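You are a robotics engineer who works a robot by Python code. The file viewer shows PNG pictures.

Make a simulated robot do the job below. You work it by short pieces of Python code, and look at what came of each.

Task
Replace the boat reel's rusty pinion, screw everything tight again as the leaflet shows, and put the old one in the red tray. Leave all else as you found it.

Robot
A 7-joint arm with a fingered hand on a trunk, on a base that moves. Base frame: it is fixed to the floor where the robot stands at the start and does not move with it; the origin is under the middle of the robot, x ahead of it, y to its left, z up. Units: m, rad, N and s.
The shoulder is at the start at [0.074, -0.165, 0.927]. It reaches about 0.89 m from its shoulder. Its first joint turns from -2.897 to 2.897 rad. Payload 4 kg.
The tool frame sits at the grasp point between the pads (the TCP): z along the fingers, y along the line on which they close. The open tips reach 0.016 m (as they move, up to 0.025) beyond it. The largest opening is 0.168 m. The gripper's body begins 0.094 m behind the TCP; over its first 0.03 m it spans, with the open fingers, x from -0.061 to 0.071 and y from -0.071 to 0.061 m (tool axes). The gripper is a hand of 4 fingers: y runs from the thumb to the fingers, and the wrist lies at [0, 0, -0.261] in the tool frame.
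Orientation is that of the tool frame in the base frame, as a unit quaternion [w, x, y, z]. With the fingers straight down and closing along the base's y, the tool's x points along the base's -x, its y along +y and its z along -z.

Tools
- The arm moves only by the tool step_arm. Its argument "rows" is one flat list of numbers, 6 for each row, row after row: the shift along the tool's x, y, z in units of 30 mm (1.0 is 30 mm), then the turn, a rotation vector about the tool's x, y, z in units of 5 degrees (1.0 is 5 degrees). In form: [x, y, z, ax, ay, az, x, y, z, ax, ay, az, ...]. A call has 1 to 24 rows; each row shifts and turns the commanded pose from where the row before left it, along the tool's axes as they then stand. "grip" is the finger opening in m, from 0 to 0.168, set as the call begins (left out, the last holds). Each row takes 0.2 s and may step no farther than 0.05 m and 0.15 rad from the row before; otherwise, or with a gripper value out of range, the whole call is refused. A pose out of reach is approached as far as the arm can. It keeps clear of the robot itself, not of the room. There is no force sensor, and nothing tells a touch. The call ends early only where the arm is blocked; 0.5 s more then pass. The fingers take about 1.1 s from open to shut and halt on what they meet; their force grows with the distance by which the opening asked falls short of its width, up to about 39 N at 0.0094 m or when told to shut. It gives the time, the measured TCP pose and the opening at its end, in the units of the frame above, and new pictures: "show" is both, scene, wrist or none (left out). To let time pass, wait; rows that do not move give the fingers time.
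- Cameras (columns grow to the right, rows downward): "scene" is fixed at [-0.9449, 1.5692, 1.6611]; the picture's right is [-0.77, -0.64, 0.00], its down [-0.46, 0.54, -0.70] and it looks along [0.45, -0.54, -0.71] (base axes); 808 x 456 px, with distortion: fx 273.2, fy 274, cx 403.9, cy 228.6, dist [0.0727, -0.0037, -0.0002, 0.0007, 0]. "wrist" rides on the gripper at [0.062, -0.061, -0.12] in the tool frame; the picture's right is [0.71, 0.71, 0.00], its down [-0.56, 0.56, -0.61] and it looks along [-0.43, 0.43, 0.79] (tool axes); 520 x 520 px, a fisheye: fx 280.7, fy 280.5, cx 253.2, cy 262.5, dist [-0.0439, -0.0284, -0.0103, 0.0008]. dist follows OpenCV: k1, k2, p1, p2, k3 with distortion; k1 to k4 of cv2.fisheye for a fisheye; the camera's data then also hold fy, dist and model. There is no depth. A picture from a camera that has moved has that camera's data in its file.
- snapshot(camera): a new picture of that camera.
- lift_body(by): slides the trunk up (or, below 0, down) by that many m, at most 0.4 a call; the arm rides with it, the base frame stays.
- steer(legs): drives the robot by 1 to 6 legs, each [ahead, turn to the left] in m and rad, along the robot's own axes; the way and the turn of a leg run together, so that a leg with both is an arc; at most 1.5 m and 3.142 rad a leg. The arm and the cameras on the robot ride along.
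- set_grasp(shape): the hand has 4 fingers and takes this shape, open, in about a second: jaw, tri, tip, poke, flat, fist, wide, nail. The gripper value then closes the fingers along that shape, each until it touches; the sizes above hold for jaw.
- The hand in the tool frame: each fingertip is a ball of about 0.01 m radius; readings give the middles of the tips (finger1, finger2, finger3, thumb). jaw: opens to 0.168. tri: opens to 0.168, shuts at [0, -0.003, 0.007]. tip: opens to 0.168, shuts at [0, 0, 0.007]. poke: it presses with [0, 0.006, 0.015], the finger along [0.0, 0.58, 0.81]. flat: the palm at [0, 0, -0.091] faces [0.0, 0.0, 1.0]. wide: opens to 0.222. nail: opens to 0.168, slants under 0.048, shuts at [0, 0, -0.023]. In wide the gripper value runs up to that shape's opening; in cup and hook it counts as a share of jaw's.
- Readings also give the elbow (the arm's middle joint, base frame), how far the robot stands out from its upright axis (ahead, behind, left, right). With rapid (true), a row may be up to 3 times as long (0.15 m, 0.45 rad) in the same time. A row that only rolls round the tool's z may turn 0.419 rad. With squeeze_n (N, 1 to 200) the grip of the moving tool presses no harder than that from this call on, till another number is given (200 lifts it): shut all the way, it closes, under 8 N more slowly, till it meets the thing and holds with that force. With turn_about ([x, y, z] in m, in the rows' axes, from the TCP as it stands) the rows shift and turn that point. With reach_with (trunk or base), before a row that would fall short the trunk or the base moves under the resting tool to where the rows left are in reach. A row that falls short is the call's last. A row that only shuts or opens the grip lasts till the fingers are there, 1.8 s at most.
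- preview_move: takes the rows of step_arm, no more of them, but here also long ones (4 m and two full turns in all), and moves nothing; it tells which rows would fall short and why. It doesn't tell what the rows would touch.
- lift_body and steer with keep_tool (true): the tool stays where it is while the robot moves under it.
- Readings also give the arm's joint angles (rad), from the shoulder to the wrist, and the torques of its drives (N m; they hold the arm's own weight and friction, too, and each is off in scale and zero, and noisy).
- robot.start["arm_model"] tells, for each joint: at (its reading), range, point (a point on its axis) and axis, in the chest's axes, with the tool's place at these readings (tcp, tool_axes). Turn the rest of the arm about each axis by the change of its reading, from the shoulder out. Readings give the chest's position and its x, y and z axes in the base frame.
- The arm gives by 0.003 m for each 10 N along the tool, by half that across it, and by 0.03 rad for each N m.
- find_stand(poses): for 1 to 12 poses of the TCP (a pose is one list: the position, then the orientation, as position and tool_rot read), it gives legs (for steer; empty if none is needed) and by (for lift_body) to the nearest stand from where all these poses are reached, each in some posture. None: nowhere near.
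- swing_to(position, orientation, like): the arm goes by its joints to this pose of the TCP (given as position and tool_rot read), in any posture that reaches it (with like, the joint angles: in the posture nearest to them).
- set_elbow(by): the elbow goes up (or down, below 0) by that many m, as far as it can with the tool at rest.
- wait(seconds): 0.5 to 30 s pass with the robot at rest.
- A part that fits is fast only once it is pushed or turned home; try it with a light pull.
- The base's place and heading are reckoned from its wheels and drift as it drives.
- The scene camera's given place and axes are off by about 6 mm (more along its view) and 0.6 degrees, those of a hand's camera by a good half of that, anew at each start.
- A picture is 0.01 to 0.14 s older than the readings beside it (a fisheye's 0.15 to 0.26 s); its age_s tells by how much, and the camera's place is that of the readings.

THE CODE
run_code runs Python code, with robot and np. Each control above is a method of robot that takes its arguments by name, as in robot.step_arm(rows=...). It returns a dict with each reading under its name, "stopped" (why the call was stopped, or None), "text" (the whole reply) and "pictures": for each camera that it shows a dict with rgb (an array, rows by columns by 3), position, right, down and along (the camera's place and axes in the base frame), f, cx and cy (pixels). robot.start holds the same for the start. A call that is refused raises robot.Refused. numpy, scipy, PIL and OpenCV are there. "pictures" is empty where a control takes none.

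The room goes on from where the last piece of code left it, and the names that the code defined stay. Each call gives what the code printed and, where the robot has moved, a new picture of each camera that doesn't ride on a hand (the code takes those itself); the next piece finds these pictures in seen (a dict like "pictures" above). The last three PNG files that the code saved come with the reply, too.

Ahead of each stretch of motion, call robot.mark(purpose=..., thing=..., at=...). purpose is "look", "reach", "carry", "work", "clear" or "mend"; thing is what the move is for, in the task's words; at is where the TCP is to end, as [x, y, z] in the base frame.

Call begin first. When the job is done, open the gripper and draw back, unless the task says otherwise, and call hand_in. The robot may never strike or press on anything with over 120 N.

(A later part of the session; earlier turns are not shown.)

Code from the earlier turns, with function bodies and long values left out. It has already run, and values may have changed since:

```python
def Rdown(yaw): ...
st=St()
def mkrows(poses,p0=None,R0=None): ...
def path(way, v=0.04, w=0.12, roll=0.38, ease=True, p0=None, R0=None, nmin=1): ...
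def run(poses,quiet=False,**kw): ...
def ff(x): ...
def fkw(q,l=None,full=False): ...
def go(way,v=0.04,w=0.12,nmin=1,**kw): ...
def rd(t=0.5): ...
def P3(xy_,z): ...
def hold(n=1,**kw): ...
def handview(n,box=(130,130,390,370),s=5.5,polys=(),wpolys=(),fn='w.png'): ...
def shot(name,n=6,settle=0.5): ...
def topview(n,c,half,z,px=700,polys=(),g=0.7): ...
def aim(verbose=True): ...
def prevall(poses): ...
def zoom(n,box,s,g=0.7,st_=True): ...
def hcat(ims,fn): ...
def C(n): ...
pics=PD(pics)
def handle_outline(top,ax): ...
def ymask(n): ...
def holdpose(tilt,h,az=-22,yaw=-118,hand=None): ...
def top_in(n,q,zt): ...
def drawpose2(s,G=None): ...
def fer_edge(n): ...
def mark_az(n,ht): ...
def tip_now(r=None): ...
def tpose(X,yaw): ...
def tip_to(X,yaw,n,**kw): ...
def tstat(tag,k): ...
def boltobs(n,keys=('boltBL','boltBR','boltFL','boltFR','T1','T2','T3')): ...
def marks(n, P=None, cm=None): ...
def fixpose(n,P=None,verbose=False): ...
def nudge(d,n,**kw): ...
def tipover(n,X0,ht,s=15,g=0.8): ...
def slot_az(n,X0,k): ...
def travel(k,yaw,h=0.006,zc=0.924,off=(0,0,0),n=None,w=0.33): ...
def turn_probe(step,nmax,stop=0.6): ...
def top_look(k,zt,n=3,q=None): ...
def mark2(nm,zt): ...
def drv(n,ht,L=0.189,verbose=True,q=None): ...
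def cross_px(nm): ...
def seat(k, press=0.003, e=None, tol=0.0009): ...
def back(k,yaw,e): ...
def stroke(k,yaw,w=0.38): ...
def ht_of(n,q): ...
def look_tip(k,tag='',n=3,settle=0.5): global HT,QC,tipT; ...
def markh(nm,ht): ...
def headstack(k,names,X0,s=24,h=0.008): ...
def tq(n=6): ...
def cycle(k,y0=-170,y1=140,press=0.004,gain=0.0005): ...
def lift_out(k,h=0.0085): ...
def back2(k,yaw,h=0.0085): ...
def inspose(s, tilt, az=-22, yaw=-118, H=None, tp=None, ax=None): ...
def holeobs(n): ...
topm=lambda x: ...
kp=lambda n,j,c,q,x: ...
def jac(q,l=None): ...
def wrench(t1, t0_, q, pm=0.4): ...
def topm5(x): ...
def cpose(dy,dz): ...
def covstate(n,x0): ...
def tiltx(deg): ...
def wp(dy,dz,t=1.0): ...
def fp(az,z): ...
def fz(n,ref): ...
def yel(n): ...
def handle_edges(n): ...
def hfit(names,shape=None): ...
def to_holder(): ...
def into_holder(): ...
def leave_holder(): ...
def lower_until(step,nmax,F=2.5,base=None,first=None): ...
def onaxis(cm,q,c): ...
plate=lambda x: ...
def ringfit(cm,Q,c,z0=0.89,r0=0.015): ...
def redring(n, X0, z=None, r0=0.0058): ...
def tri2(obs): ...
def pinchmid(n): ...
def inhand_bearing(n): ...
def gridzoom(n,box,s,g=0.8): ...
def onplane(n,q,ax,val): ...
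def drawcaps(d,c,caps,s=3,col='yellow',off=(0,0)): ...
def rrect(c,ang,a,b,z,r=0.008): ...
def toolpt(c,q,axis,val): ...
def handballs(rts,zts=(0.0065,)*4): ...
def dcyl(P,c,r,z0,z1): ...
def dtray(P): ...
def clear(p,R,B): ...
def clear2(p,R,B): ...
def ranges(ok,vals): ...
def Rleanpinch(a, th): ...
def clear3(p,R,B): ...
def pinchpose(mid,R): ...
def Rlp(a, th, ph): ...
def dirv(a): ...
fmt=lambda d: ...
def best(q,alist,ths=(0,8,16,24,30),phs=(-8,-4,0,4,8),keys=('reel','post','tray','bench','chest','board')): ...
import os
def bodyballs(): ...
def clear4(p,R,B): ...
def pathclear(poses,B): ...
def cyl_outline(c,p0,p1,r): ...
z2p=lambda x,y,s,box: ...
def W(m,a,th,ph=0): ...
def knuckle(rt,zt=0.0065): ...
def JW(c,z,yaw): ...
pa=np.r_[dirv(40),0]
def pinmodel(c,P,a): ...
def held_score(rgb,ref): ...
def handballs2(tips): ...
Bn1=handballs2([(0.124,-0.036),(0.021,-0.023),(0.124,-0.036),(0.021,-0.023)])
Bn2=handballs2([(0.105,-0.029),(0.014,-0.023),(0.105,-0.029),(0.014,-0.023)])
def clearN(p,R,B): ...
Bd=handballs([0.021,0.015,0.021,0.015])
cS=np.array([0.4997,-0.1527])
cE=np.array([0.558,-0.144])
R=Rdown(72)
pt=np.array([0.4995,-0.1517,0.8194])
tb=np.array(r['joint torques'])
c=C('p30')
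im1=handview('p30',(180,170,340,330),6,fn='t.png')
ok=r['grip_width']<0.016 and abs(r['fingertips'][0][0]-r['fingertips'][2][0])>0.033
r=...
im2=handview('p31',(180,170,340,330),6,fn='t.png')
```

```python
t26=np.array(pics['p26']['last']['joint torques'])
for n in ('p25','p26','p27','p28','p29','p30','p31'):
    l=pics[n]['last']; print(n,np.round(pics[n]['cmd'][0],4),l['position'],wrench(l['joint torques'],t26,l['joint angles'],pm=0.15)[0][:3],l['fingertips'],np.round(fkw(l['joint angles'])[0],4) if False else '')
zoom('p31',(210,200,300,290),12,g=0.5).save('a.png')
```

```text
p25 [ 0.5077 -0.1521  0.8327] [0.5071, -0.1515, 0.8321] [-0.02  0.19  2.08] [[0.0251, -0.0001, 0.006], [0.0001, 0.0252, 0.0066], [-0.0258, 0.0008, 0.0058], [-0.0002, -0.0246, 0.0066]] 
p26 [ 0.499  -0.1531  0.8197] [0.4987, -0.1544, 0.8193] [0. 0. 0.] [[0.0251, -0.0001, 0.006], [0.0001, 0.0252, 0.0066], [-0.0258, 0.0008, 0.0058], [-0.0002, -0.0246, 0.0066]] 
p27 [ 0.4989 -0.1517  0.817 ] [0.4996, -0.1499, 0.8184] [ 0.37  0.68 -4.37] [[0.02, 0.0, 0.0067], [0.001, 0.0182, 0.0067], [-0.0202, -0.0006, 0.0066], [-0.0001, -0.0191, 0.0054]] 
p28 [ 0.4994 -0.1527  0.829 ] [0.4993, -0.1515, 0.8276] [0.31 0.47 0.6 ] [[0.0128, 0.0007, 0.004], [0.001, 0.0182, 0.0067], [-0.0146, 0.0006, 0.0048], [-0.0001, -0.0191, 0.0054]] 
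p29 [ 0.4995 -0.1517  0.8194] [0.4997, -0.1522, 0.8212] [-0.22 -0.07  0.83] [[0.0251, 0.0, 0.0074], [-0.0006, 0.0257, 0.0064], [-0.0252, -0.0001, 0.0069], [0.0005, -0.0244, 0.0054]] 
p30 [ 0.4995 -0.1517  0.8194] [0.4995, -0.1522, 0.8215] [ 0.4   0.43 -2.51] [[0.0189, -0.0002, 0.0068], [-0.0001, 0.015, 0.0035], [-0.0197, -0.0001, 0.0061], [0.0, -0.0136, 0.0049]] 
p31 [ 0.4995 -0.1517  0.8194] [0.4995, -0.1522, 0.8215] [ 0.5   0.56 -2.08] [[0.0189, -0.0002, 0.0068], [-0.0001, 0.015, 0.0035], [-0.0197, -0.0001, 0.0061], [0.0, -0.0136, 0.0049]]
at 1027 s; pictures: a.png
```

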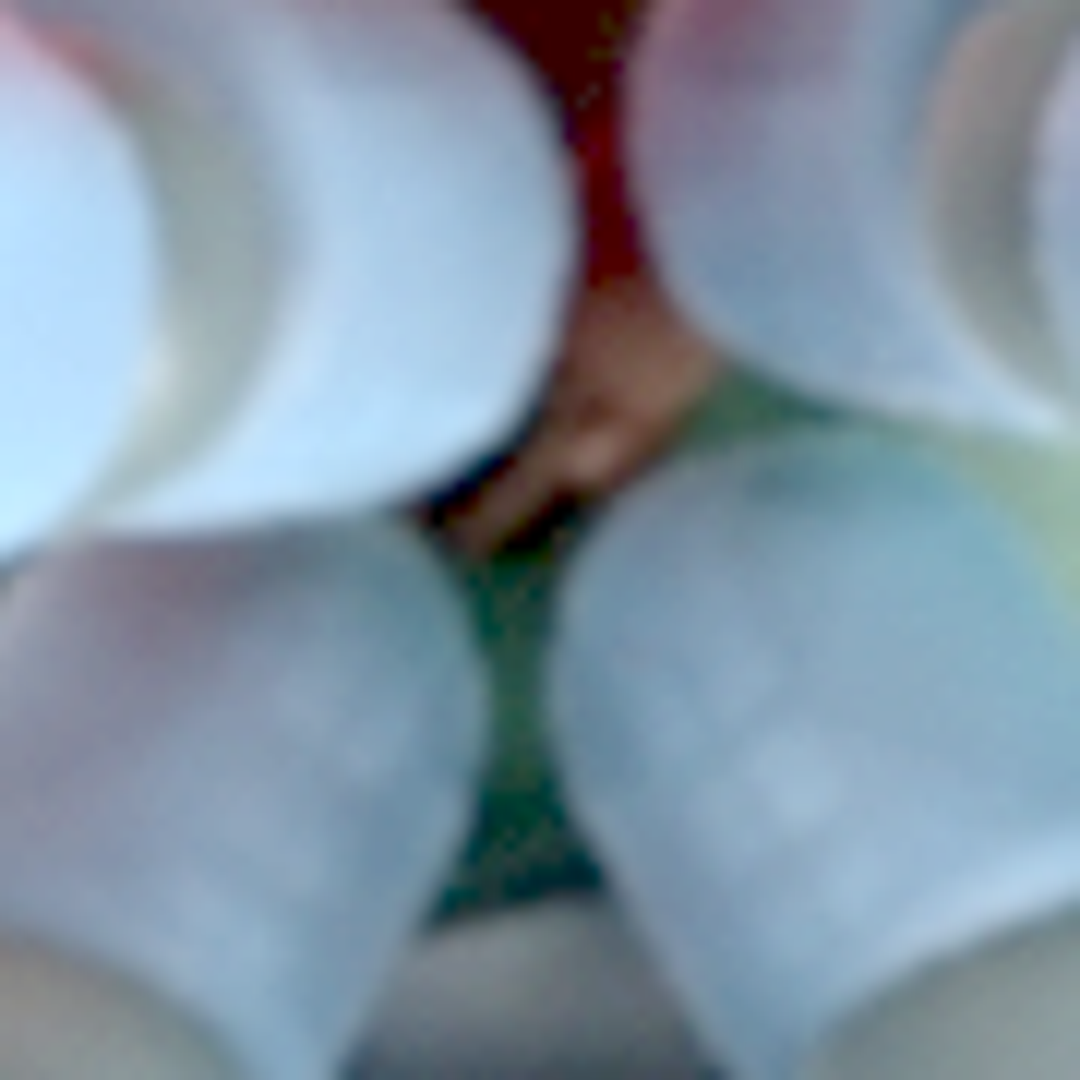

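```python
r=go([(st.p+[0.002,0.0003,-0.0016],Rdown(42.5)),(np.array([0.525,-0.1495,0.818]),Rdown(54)),(np.array([0.5575,-0.1432,0.818]),Rdown(72))],v=0.006,w=0.06); st.yaw=72
print(r['fingertips'],wrench(r['joint torques'],t26,r['joint angles'],pm=0.15)[0])
r=run([(st.p.copy(),st.R.copy())]*2+[(st.p+[0,0,0.001*k],st.R) for k in (1,2,3)],grip=0.032,squeeze_n=12)
shot('p32'); fixpose('p32',verbose=True); print(pinchmid('p32'),st.last['fingertips'])
im2=handview('p32',(180,170,340,330),6,fn='t.png'); os.remove('t.png'); hcat([im2,topview('p32',(0.558,-0.144),0.04,0.8063,px=960,g=0.55)],'a.png')
```

```text
t 1032.1 pos [0.5562, -0.1434, 0.8193] err mm [-1.3 -0.2  1.3] rot err deg [-0.23  0.12 -0.55] grip 0.0169 stopped None
[[0.0145, 0.0004, 0.006], [0.0005, 0.0158, 0.0049], [-0.0139, 0.0001, 0.0058], [0.0, -0.0136, 0.0049]] [ 1.65  0.53  1.02 -0.08  0.04  0.02]
t 1034.0 pos [0.5564, -0.1443, 0.8221] err mm [-1.1 -1.1  1.1] rot err deg [-0.25 -0.04 -0.55] grip 0.0317 stopped None
p32 ['T1', 'T2', 'T3'] [ 0.78 -0.07 -0.04 -0.03 -0.01  0.03] cost 1.0
[ 0.5579 -0.1443  0.8146] [[0.025, 0.0004, 0.0071], [0.0008, 0.0245, 0.0072], [-0.0263, -0.0003, 0.0067], [-0.0005, -0.0252, 0.0072]]
at 1035 s; pictures: scene, a.png
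```

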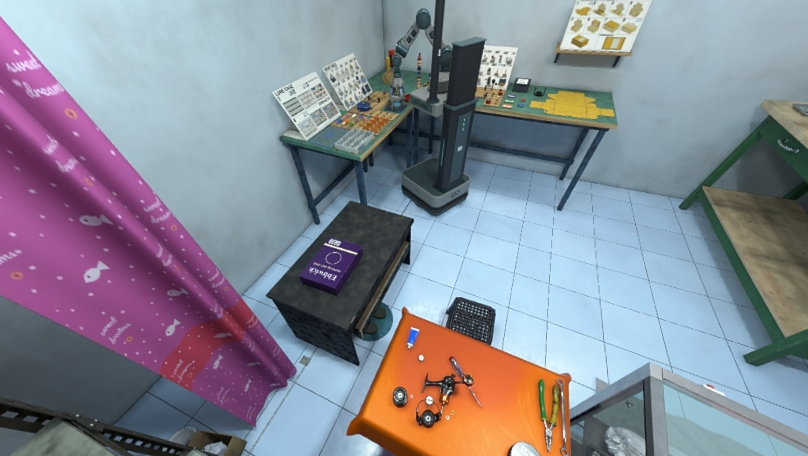

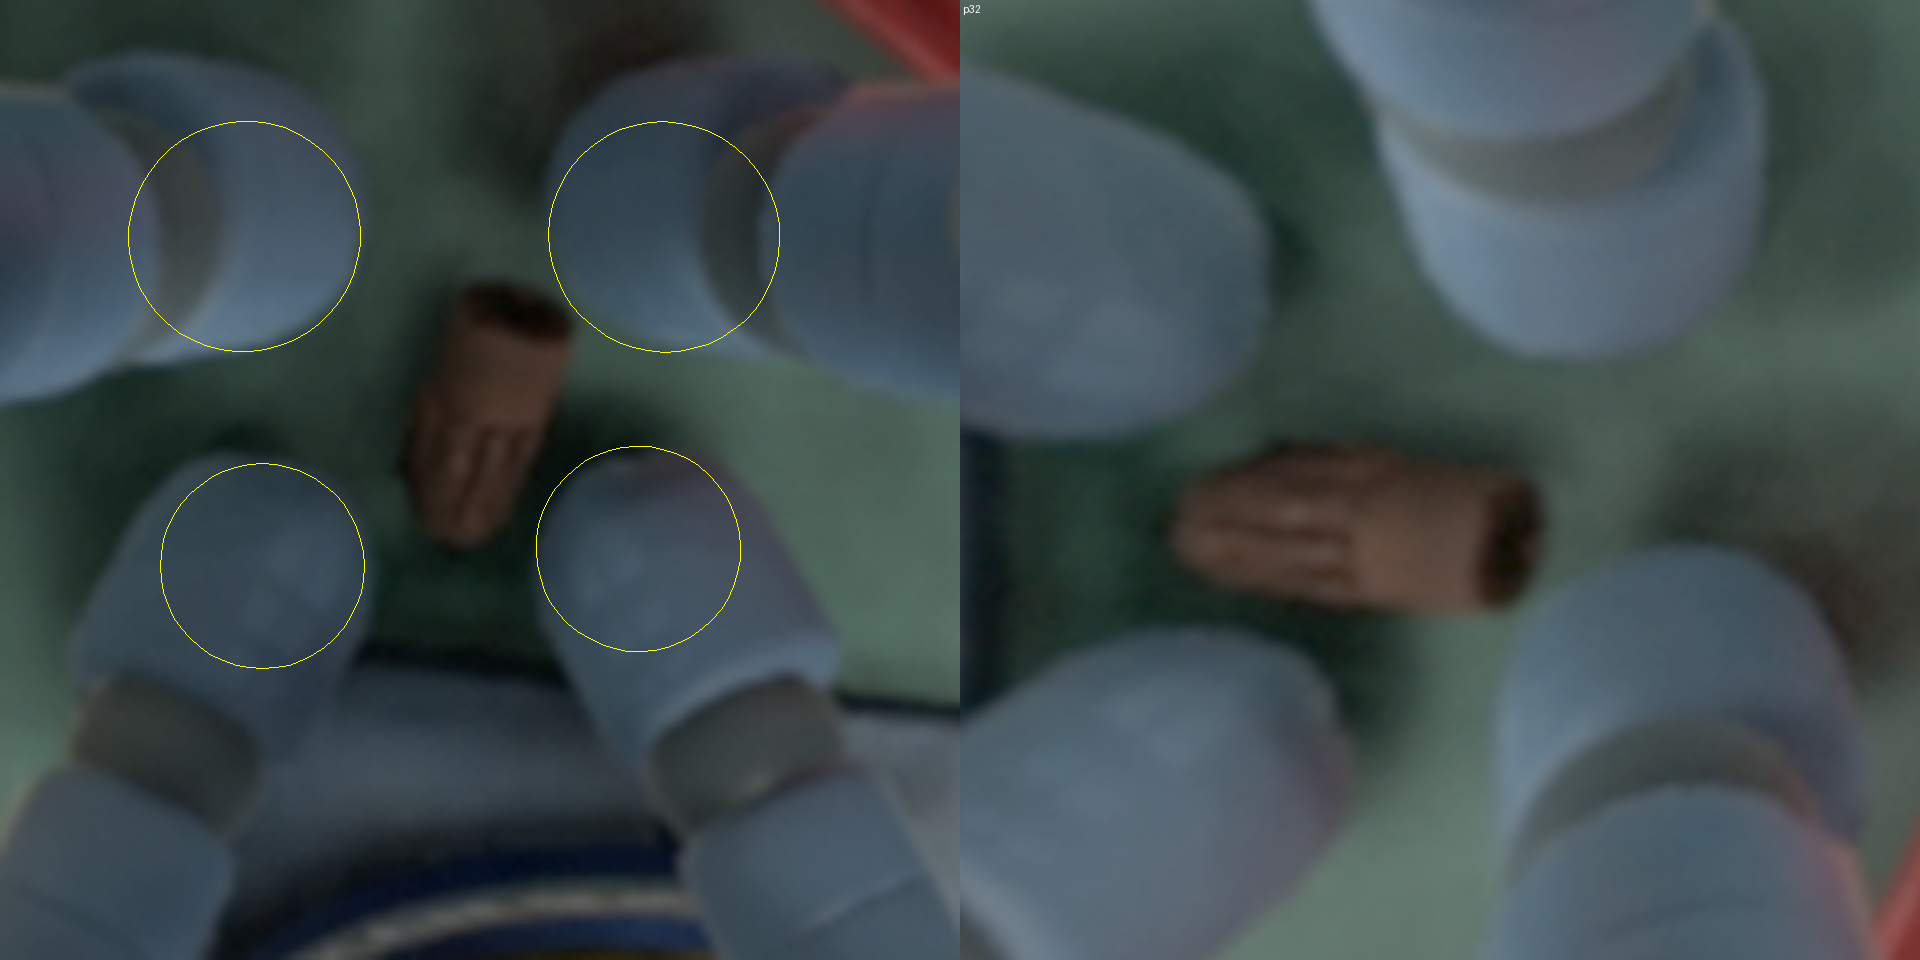

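```python
out=[]; Bdg=handballs([0.0215]*4)
for x in np.arange(0.556,0.60,0.004):
    for y in np.arange(-0.184,-0.135,0.003):
        for a in range(156,200,3):
            R=Rdown(a-90); p=np.array([x,y,0.8115-0.023]); d1=clearN(p,R,Bn1); d2=clearN(p,R,Bn2); d={k:min(d1[k],d2[k]) for k in d1}; d['board']=d1['board']+0.003
            j=clearN(*JW((x,y),0.8128,a-135),Bdg); d['jaw']=min(j[k] for k in('reel','post','board'))+0.002; d['jawtray']=j['tray']+0.004
            out.append((min(d.values()),float(round(x,3)),float(round(y,3)),a,fmt(d)))
out.sort(key=lambda r:-r[0])
for o in out[:12]: print(round(o[0]*1000,1),o[1:])
```

```text
5.2 (0.568, -0.148, 159, {'reel': 7.6, 'post': 25.8, 'plate': 16.5, 'tray': 5.2, 'chest': 127.9, 'board': 7.0, 'rod': 112.1, 'body': 17.9, 'newpin': 20.2, 'pegs': 15.6, 'bolts': 38.3, 'jaw': 8.2, 'jawtray': 17.1})
5.1 (0.572, -0.148, 159, {'reel': 8.1, 'post': 29.4, 'plate': 17.3, 'tray': 5.8, 'chest': 131.8, 'board': 5.1, 'rod': 113.9, 'body': 20.4, 'newpin': 17.6, 'pegs': 13.8, 'bolts': 38.6, 'jaw': 6.5, 'jawtray': 19.3})
5.0 (0.568, -0.145, 162, {'reel': 8.2, 'post': 20.7, 'plate': 16.0, 'tray': 7.0, 'chest': 126.7, 'board': 5.8, 'rod': 118.3, 'body': 15.5, 'newpin': 24.6, 'pegs': 10.5, 'bolts': 37.1, 'jaw': 5.0, 'jawtray': 20.8})
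4.8 (0.572, -0.145, 159, {'reel': 5.1, 'post': 28.3, 'plate': 15.5, 'tray': 8.7, 'chest': 131.3, 'board': 4.8, 'rod': 116.6, 'body': 18.5, 'newpin': 20.1, 'pegs': 11.6, 'bolts': 35.7, 'jaw': 5.8, 'jawtray': 21.4})
4.8 (0.572, -0.148, 156, {'reel': 4.8, 'post': 33.4, 'plate': 16.1, 'tray': 7.3, 'chest': 132.7, 'board': 5.7, 'rod': 110.4, 'body': 21.1, 'newpin': 15.9, 'pegs': 16.7, 'bolts': 37.2, 'jaw': 6.4, 'jawtray': 17.8})
4.7 (0.572, -0.148, 162, {'reel': 11.6, 'post': 25.2, 'plate': 18.5, 'tray': 4.7, 'chest': 131.2, 'board': 4.7, 'rod': 117.6, 'body': 19.9, 'newpin': 19.9, 'pegs': 11.0, 'bolts': 39.7, 'jaw': 6.6, 'jawtray': 20.8})
4.6 (0.564, -0.148, 159, {'reel': 7.3, 'post': 21.9, 'plate': 15.8, 'tray': 4.6, 'chest': 124.0, 'board': 8.0, 'rod': 110.3, 'body': 15.5, 'newpin': 23.0, 'pegs': 17.4, 'bolts': 35.1, 'jaw': 5.2, 'jawtray': 15.3})
4.6 (0.568, -0.145, 159, {'reel': 4.6, 'post': 24.6, 'plate': 14.8, 'tray': 8.1, 'chest': 127.4, 'board': 6.5, 'rod': 114.7, 'body': 16.0, 'newpin': 22.5, 'pegs': 13.4, 'bolts': 37.1, 'jaw': 6.3, 'jawtray': 19.4})
4.5 (0.572, -0.151, 156, {'reel': 7.7, 'post': 34.6, 'plate': 17.6, 'tray': 4.5, 'chest': 133.2, 'board': 6.1, 'rod': 107.8, 'body': 23.0, 'newpin': 13.7, 'pegs': 19.1, 'bolts': 39.9, 'jaw': 7.1, 'jawtray': 15.8})
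4.3 (0.572, -0.145, 162, {'reel': 8.6, 'post': 24.4, 'plate': 16.7, 'tray': 7.6, 'chest': 130.7, 'board': 4.3, 'rod': 120.2, 'body': 17.9, 'newpin': 22.5, 'pegs': 8.9, 'bolts': 36.8, 'jaw': 6.0, 'jawtray': 23.0})
4.3 (0.576, -0.151, 156, {'reel': 8.5, 'post': 38.2, 'plate': 18.3, 'tray': 5.1, 'chest': 137.1, 'board': 4.4, 'rod': 109.7, 'body': 25.6, 'newpin': 11.0, 'pegs': 17.3, 'bolts': 38.5, 'jaw': 4.3, 'jawtray': 18.3})
4.2 (0.568, -0.148, 156, {'reel': 4.2, 'post': 29.7, 'plate': 15.3, 'tray': 6.7, 'chest': 128.7, 'board': 7.8, 'rod': 108.7, 'body': 18.5, 'newpin': 18.7, 'pegs': 18.8, 'bolts': 38.8, 'jaw': 9.5, 'jawtray': 15.7})
at 1035 s; pictures: none, as the robot has not moved
```

```python
Bc4=handballs([0.016]*4); wayD=[JW((0.5555,-0.1415),0.8128,68),JW((0.564,-0.1455),0.8128,50),JW((0.569,-0.1475),0.8128,24)]
print(fmt(clearN(*wayD[0],handballs([0.025]*4)))); ps_=path(wayD[1:],v=0.002,w=0.03,p0=wayD[0][0],R0=wayD[0][1]); print({k:min(fmt(clearN(p_,R_,Bc4))[k] for p_,R_ in ps_) for k in('reel','post','tray','board')}, fmt(clearN(*wayD[-1],handballs([0.022]*4))))
offz=np.array([0.0004,-0.001,0.0008]); aim(False)
r=go([(wayD[0][0]-offz,wayD[0][1])],v=0.003,w=0.04)
r=hold(grip=0.010,squeeze_n=3.5,quiet=True); print(r['position'],r['fingertips'])
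r=go([(p_-offz,R_) for p_,R_ in wayD[1:]],v=0.004,w=0.08); st.yaw=24; print(r['fingertips'])
r=run([(st.p.copy(),st.R.copy())]*2+[(st.p+[0,0,0.001*k],st.R) for k in (1,2,3)],grip=0.026,squeeze_n=12)
shot('p33'); fixpose('p33',verbose=True); print(pinchmid('p33'),st.last['fingertips'])
im2=handview('p33',(180,170,340,330),6,fn='t.png'); os.remove('t.png'); hcat([im2,topview('p33',(0.568,-0.147),0.04,0.8063,px=960,g=0.55)],'a.png')
```

```text
{'reel': 5.8, 'post': 16.9, 'plate': 10.2, 'tray': 8.1, 'chest': 129.5, 'board': 18.8, 'rod': 111.8, 'body': 20.6, 'newpin': 53.0, 'pegs': 37.2, 'bolts': 12.3}
{'reel': 4.6, 'post': 20.9, 'tray': 13.7, 'board': 10.6} {'reel': 6.3, 'post': 17.0, 'plate': 15.6, 'tray': 13.8, 'chest': 154.8, 'board': 6.3, 'rod': 94.6, 'body': 31.4, 'newpin': 57.2, 'pegs': 28.5, 'bolts': 21.2}
t 1035.4 pos [0.5551, -0.141, 0.8186] err mm [ 0.  -0.5  0.4] rot err deg [-0.1  -0.06 -0.68] grip 0.0317 stopped None
[0.555, -0.1412, 0.819] [[0.0171, -0.0003, 0.0062], [-0.0008, 0.0162, 0.0059], [-0.018, 0.0006, 0.0056], [-0.0001, -0.0139, 0.0054]]
t 1039.3 pos [0.5671, -0.1455, 0.8188] err mm [-1.5  1.   0.6] rot err deg [-0.22 -0.05 -0.23] grip 0.0172 stopped None
[[0.0143, -0.0005, 0.0059], [0.0, 0.0153, 0.0044], [-0.0142, 0.0003, 0.0051], [-0.0001, -0.0139, 0.0054]]
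t 1041.4 pos [0.5688, -0.1464, 0.821] err mm [ 0.2  0.1 -0.2] rot err deg [-0.16  0.2  -0.35] grip 0.0252 stopped None
p33 ['boltFL', 'boltFR'] [ 0.88 -1.63 -0.77 -0.04 -0.04  0.01] cost 1.6
[ 0.5693 -0.1484  0.8135] [[0.0213, -0.0001, 0.0061], [0.0006, 0.0221, 0.0061], [-0.0218, 0.0003, 0.0067], [0.0002, -0.0227, 0.0074]]
at 1042 s; pictures: scene, a.png
```

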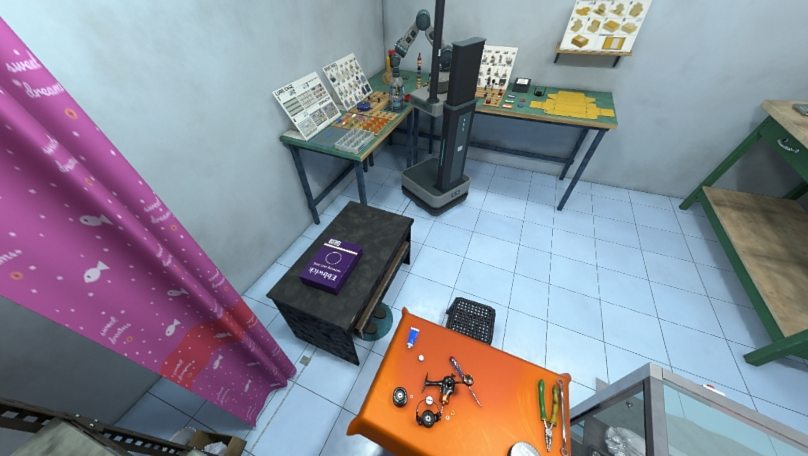

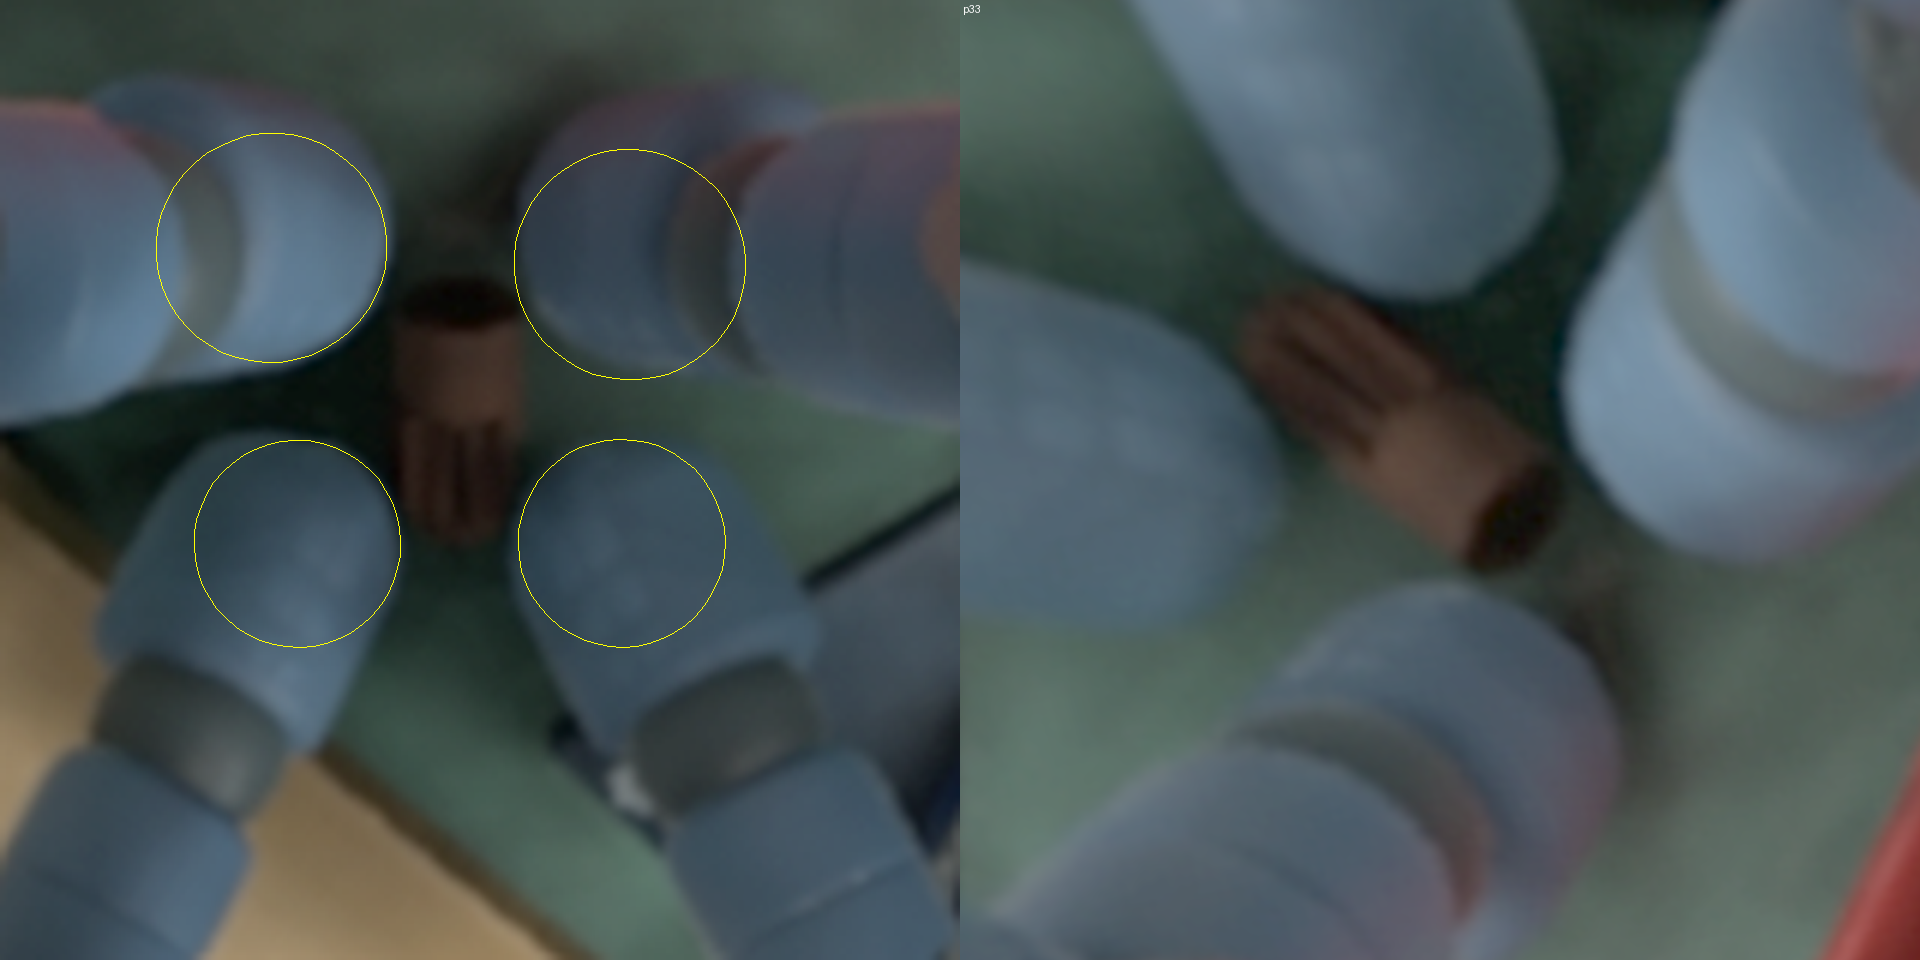

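```python
PN=np.array([0.5717,-0.1413,0.8063]); pa=np.r_[dirv(67.7),0]
robot.mark(purpose='mend',thing='rusty pinion, to be picked up with the nail pinch',at=[0.571,-0.143,0.79])
aim(False); way=[(st.p+[0.001,-0.0005,0.018],Rdown(24)),(np.array([0.574,-0.149,0.87]),Rdown(46)),(np.array([0.572,-0.146,0.90]),Rdown(71))]
print(pathclear(path(way,v=0.004,w=0.03),handballs([0.022]*4)))
r=go(way,v=0.018,w=0.14); st.yaw=71
r=robot.set_grasp(shape='nail'); st.last=r; print(r['grip_width'],r['fingertips'])
r=hold(grip=0.024,squeeze_n=12,quiet=True); print(r['grip_width'],r['fingertips'])
shot('p34'); fixpose('p34',verbose=True); c=C('p34'); print(st.last['fingertips'],c['tcp']-st.p)
handview('p34',(20,20,500,400),3.5,wpolys=pinmodel(c,PN,pa),fn='a.png')
```

```text
{'reel': 5.5, 'post': 16.0, 'plate': 14.7, 'tray': 16.3, 'bench': 6.4, 'chest': 148.1, 'board': 8.9, 'rod': 91.5, 'body': 23.2, 'newpin': 59.2}
t 1044.2 pos [0.5721, -0.1455, 0.8997] err mm [ 0.1  0.5 -0.3] rot err deg [-0.48  0.08 -0.38] grip 0.0266 stopped None
0.167 [[0.1206, 0.0004, -0.0086], [-0.0002, 0.0916, 0.0071], [-0.1205, -0.0005, -0.0094], [-0.0008, -0.0931, 0.0068]]
0.022 [[0.1194, 0.0002, -0.0086], [0.0006, 0.018, -0.0272], [-0.1193, 0.0001, -0.0075], [0.0001, -0.018, -0.0267]]
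p34 ['boltFR', 'T1'] [ 0.72 -0.79  0.32 -0.01 -0.04  0.14] cost 2.3
[[0.1243, 0.0001, -0.0131], [-0.0003, 0.0205, -0.0226], [-0.1244, 0.0006, -0.0115], [0.0001, -0.0206, -0.0229]] [ 0.0002 -0.0002 -0.0003]
at 1049 s; pictures: scene, a.png
```

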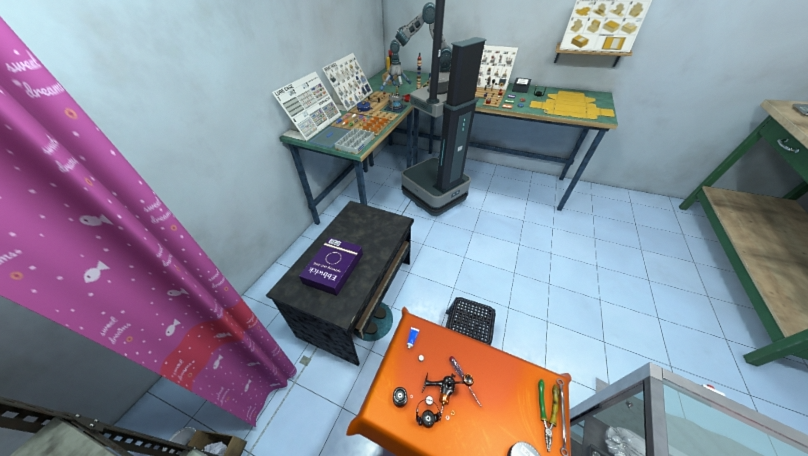

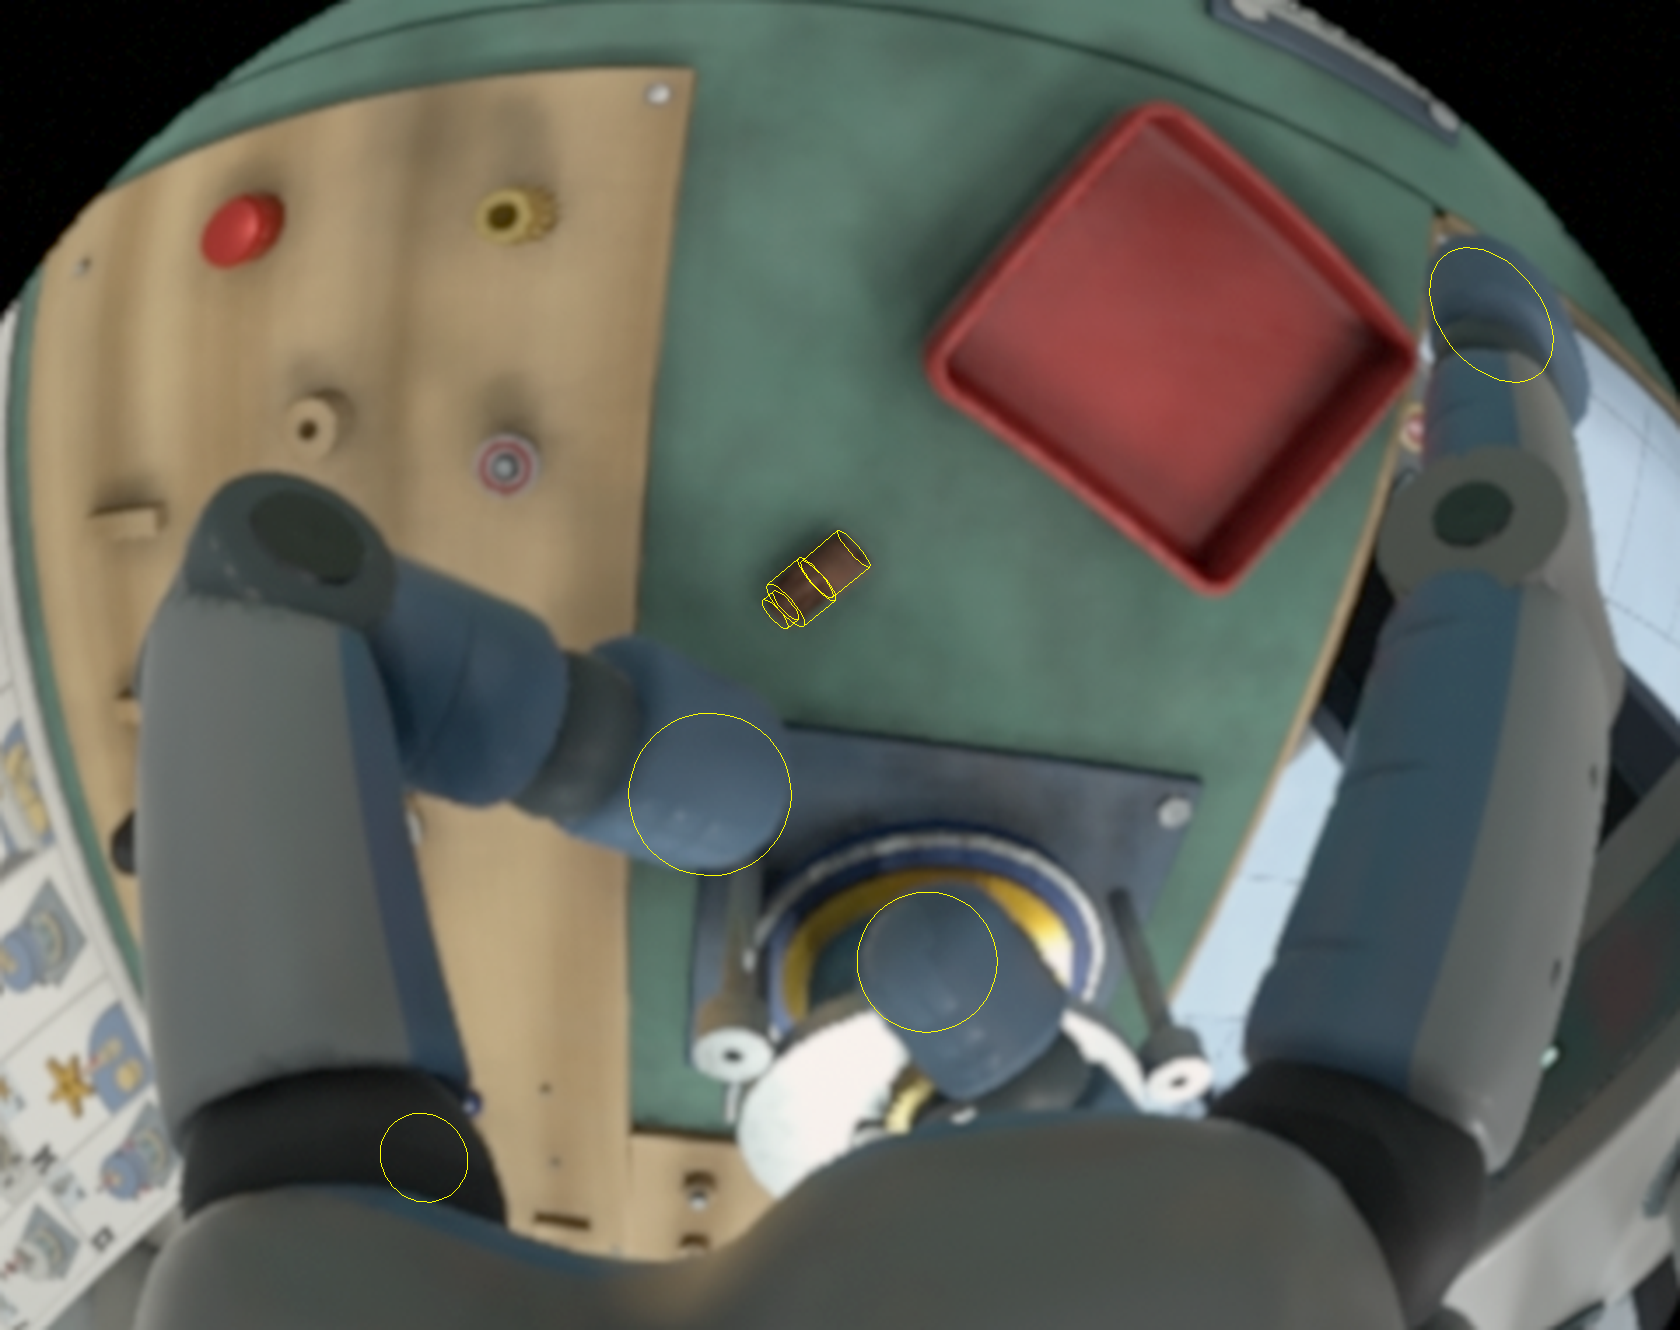

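```python
Bo=handballs2([(0.124,-0.013),(0.020,0.0062),(0.124,-0.013),(0.020,0.0062)]); Bc=handballs2([(0.104,0.002),(0.013,0.0062),(0.104,0.002),(0.013,0.0062)])
cP=PN[:2]+0.0025*pa[:2]
for yw in (68,70): print(yw,fmt(clearN(*JW(cP,0.812,yw),Bo)),'\n  ',fmt(clearN(*JW(cP,0.812,yw),Bc)))
r=robot.set_grasp(shape='tip'); st.last=r
aim(False); off=np.array([0.0004,-0.0006,0.0])
ps_=[(st.p+[0,0,-0.001*k],st.R) for k in (1,2,3,4)]; p_,R_=JW(cP,0.8225,69); ps_+=path([(p_-off,R_)],v=0.014,w=0.05,p0=ps_[-1][0],R0=st.R)
r=run(ps_,grip=0.022,squeeze_n=12); st.yaw=69
shot('p35'); fixpose('p35',verbose=True); c=C('p35'); print(st.last['fingertips'],c['tcp']-st.p,pinchmid('p35'),cP)
handview('p35',(180,170,340,330),7,wpolys=pinmodel(c,PN,pa),fn='a.png')
```

```text
68 {'reel': 9.9, 'post': 30.3, 'plate': 18.0, 'tray': 17.1, 'chest': 149.2, 'board': 6.8, 'rod': 121.0, 'body': 28.3, 'newpin': 45.2, 'pegs': 24.4, 'bolts': 29.6} 
   {'reel': 13.9, 'post': 27.9, 'plate': 21.7, 'tray': 19.3, 'chest': 154.6, 'board': -3.3, 'rod': 121.0, 'body': 28.3, 'newpin': 49.3, 'pegs': 28.1, 'bolts': 30.4}
70 {'reel': 11.3, 'post': 27.6, 'plate': 18.6, 'tray': 16.2, 'chest': 148.8, 'board': 6.3, 'rod': 123.4, 'body': 28.8, 'newpin': 46.0, 'pegs': 23.7, 'bolts': 30.3} 
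   {'reel': 15.1, 'post': 25.3, 'plate': 22.2, 'tray': 15.8, 'chest': 154.3, 'board': -3.3, 'rod': 123.4, 'body': 28.8, 'newpin': 50.0, 'pegs': 27.4, 'bolts': 31.0}
t 1052.2 pos [0.5719, -0.1386, 0.8284] err mm [-0.3 -0.2 -0.3] rot err deg [-0.09 -0.06 -0.6 ] grip 0.0225 stopped None
p35 ['boltBR', 'T1', 'T2', 'T3'] [ 1.   -1.53  0.04 -0.03 -0.16  0.2 ] cost 9.6
[[0.1241, -0.0002, -0.0134], [0.0005, 0.0213, 0.0069], [-0.1238, 0.0003, -0.0127], [0.0, -0.0201, 0.0069]] [ 0.0002 -0.0018 -0.0002] [ 0.5718 -0.1402  0.8216] [ 0.5726 -0.139 ]
at 1053 s; pictures: scene, a.png
```

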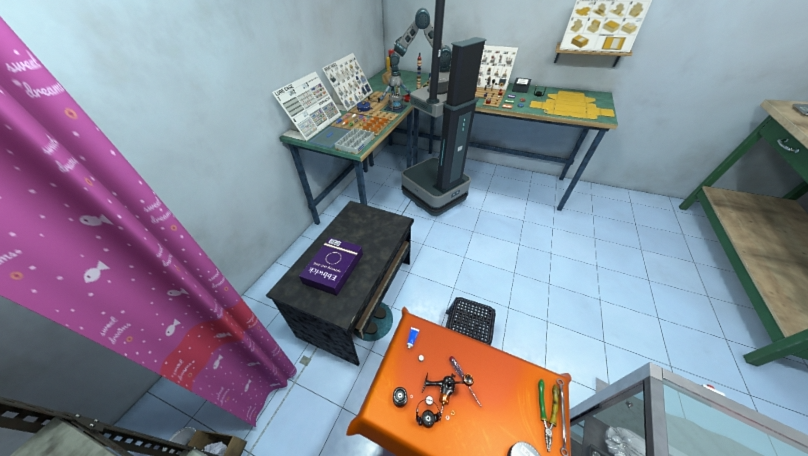

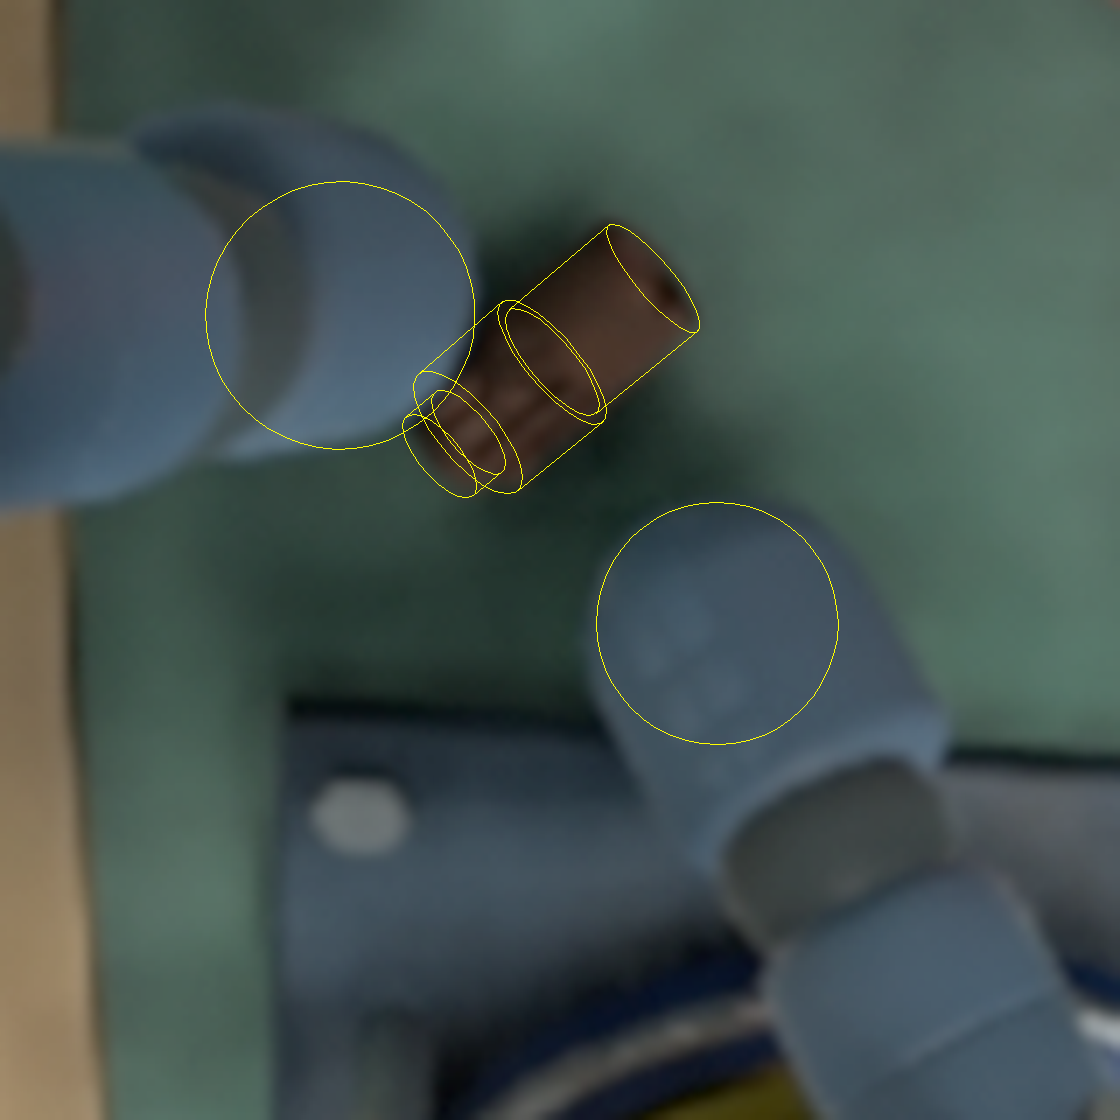

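```python
Rk=Rlp(158.5,1.3,0); off=np.array([0.0002,-0.0015,0.0]); cP=PN[:2]+0.0012*pa[:2]
aim(False); r=go([(pinchpose(P3(cP,0.8135),Rk)-off,Rk)],v=0.003,w=0.03); tb=np.array(r['joint torques'])
for i in range(5):
    r=nudge([0,0,-0.0009],1); w_=wrench(r['joint torques'],tb,r['joint angles'],pm=0.15)[0]; print(np.round(st.p,4),r['position'],w_[:3])
    if w_[2]<-1.8: break
r=hold(grip=0.005,squeeze_n=1.5,quiet=True); print(r['clock'],r['position'],r['grip_width'],r['fingertips'],wrench(r['joint torques'],tb,r['joint angles'],pm=0.15)[0][:3])
for i in range(4):
    w0=r['grip_width']; r=rd(0.5); print(r['clock'],r['position'],r['grip_width'],r['fingertips'],wrench(r['joint torques'],tb,r['joint angles'],pm=0.15)[0][:3])
    if abs(r['grip_width']-w0)<0.0007: break
shot('p36',n=2,settle=0); handview('p36',(180,170,340,330),7,fn='a.png')
```

```text
t 1054.0 pos [0.5714, -0.1392, 0.82] err mm [-0.5 -0.4  0.3] rot err deg [-0.47  0.01 -0.52] grip 0.0221 stopped None
[ 0.5719 -0.1388  0.8188] [0.5725, -0.1375, 0.8176] [0.74 0.61 0.69]
[ 0.5719 -0.1388  0.8179] [0.573, -0.1393, 0.8176] [-0.16  0.29  1.87]
[ 0.5719 -0.1388  0.817 ] [0.573, -0.1392, 0.8175] [ 1.19  1.2  -4.63]
1056.1 [0.5721, -0.1396, 0.8169] 0.0117 [[0.1232, 0.0003, -0.012], [-0.0003, 0.0134, 0.0055], [-0.1233, -0.0007, -0.0114], [-0.0002, -0.0137, 0.0053]] [-0.15 -0.25 -1.77]
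1056.6 [0.5722, -0.1398, 0.8172] 0.0101 [[0.1203, 0.0002, -0.009], [-0.0003, 0.0134, 0.0055], [-0.119, 0.0004, -0.0084], [0.0003, -0.0132, 0.0055]] [-0.26 -0.04 -3.32]
1057.1 [0.5722, -0.1398, 0.8172] 0.0101 [[0.1203, 0.0002, -0.009], [-0.0003, 0.0134, 0.0055], [-0.1206, 0.0002, -0.0086], [0.0003, -0.0132, 0.0055]] [-0.64 -0.4  -2.54]
at 1057 s; pictures: scene, a.png
```

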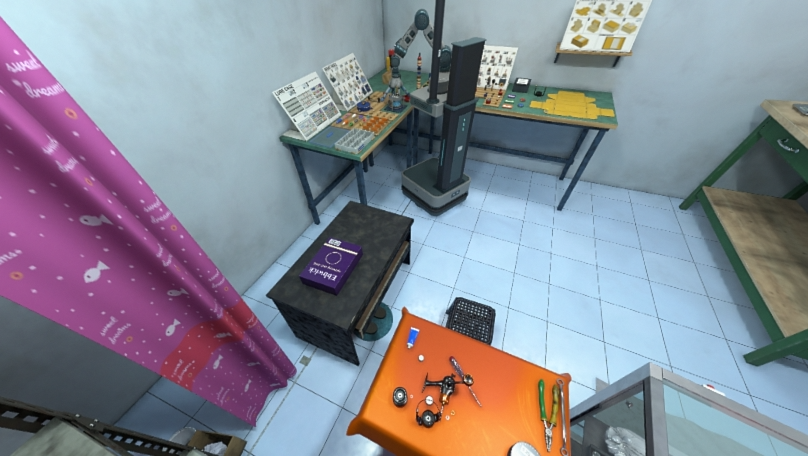

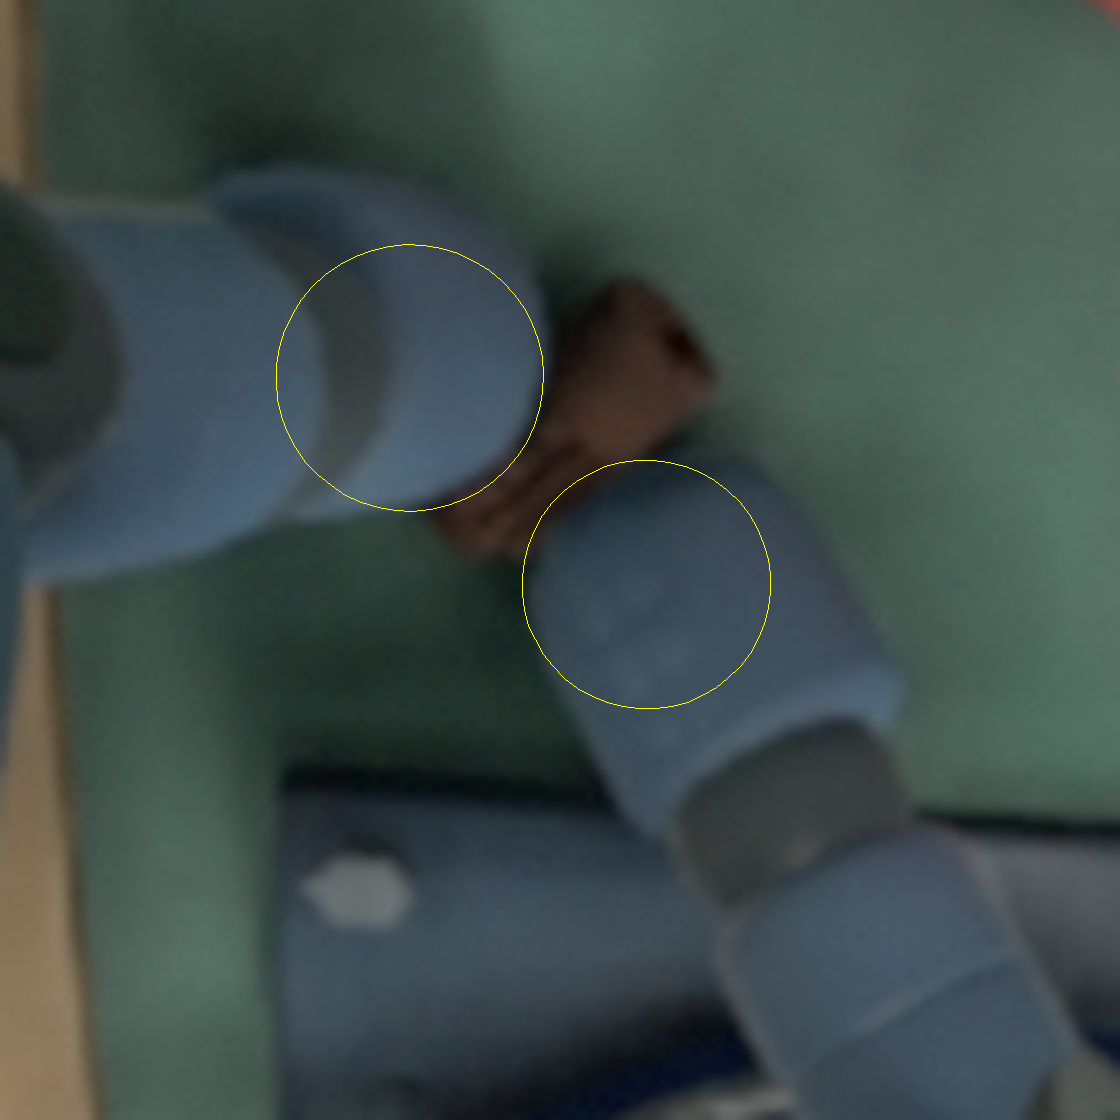

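```python
aim(False); m0=st.p+st.R@np.array([0,0,0.0062]); dest=np.array([0.532,-0.224]); dv=dest-m0[:2]; L=np.linalg.norm(dv)
prof=[(0,-0.0018),(0,-0.0018),(0,0.005),(0.07,0.018),(0.30,0.030),(0.62,0.034),(0.90,0.031),(1.0,0.021),(1.0,0.0115)]
ps_=[]
for s_,h_ in prof:
    R=Rlp(158.5-22.5*s_,1.3*(1-s_),0); ps_.append((pinchpose(np.r_[m0[:2]+dv*s_,m0[2]+h_],R),R))
Bm=handballs2([(0.115,-0.005),(0.0135,0.0058),(0.115,-0.005),(0.0135,0.0058)])
print([fmt(clearN(p_,R_,Bm))['tray'] for p_,R_ in ps_],pathclear(ps_[2:],Bm)); prevall(ps_)
robot.mark(purpose='carry',thing='rusty pinion into the red tray',at=[float(x) for x in ps_[-1][0]])
r=run(ps_); st.yaw=46; print(r['fingertips'])
shot('p37',n=2,settle=0); handview('p37',(60,30,460,370),3.5,fn='a.png')
```

```text
[21.5, 21.5, 22.6, 22.6, 21.4, 14.7, 15.2, 14.3, 9.8] {'reel': 13.7, 'post': 27.7, 'plate': 20.6, 'tray': 9.8, 'bench': 13.9, 'chest': 117.9, 'board': 10.1, 'rod': 12.0, 'body': 21.3, 'newpin': 50.6}
t 1059.5 pos [0.5308, -0.224, 0.8291] err mm [-1.2  0.   0.6] rot err deg [-0.04  0.11 -0.46] grip 0.0043 stopped None
[[0.1243, -0.0001, -0.0121], [-0.0002, 0.0122, 0.0061], [-0.1224, -0.0001, -0.012], [-0.0002, -0.0121, 0.0059]]
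at 1059 s; pictures: scene, a.png
```

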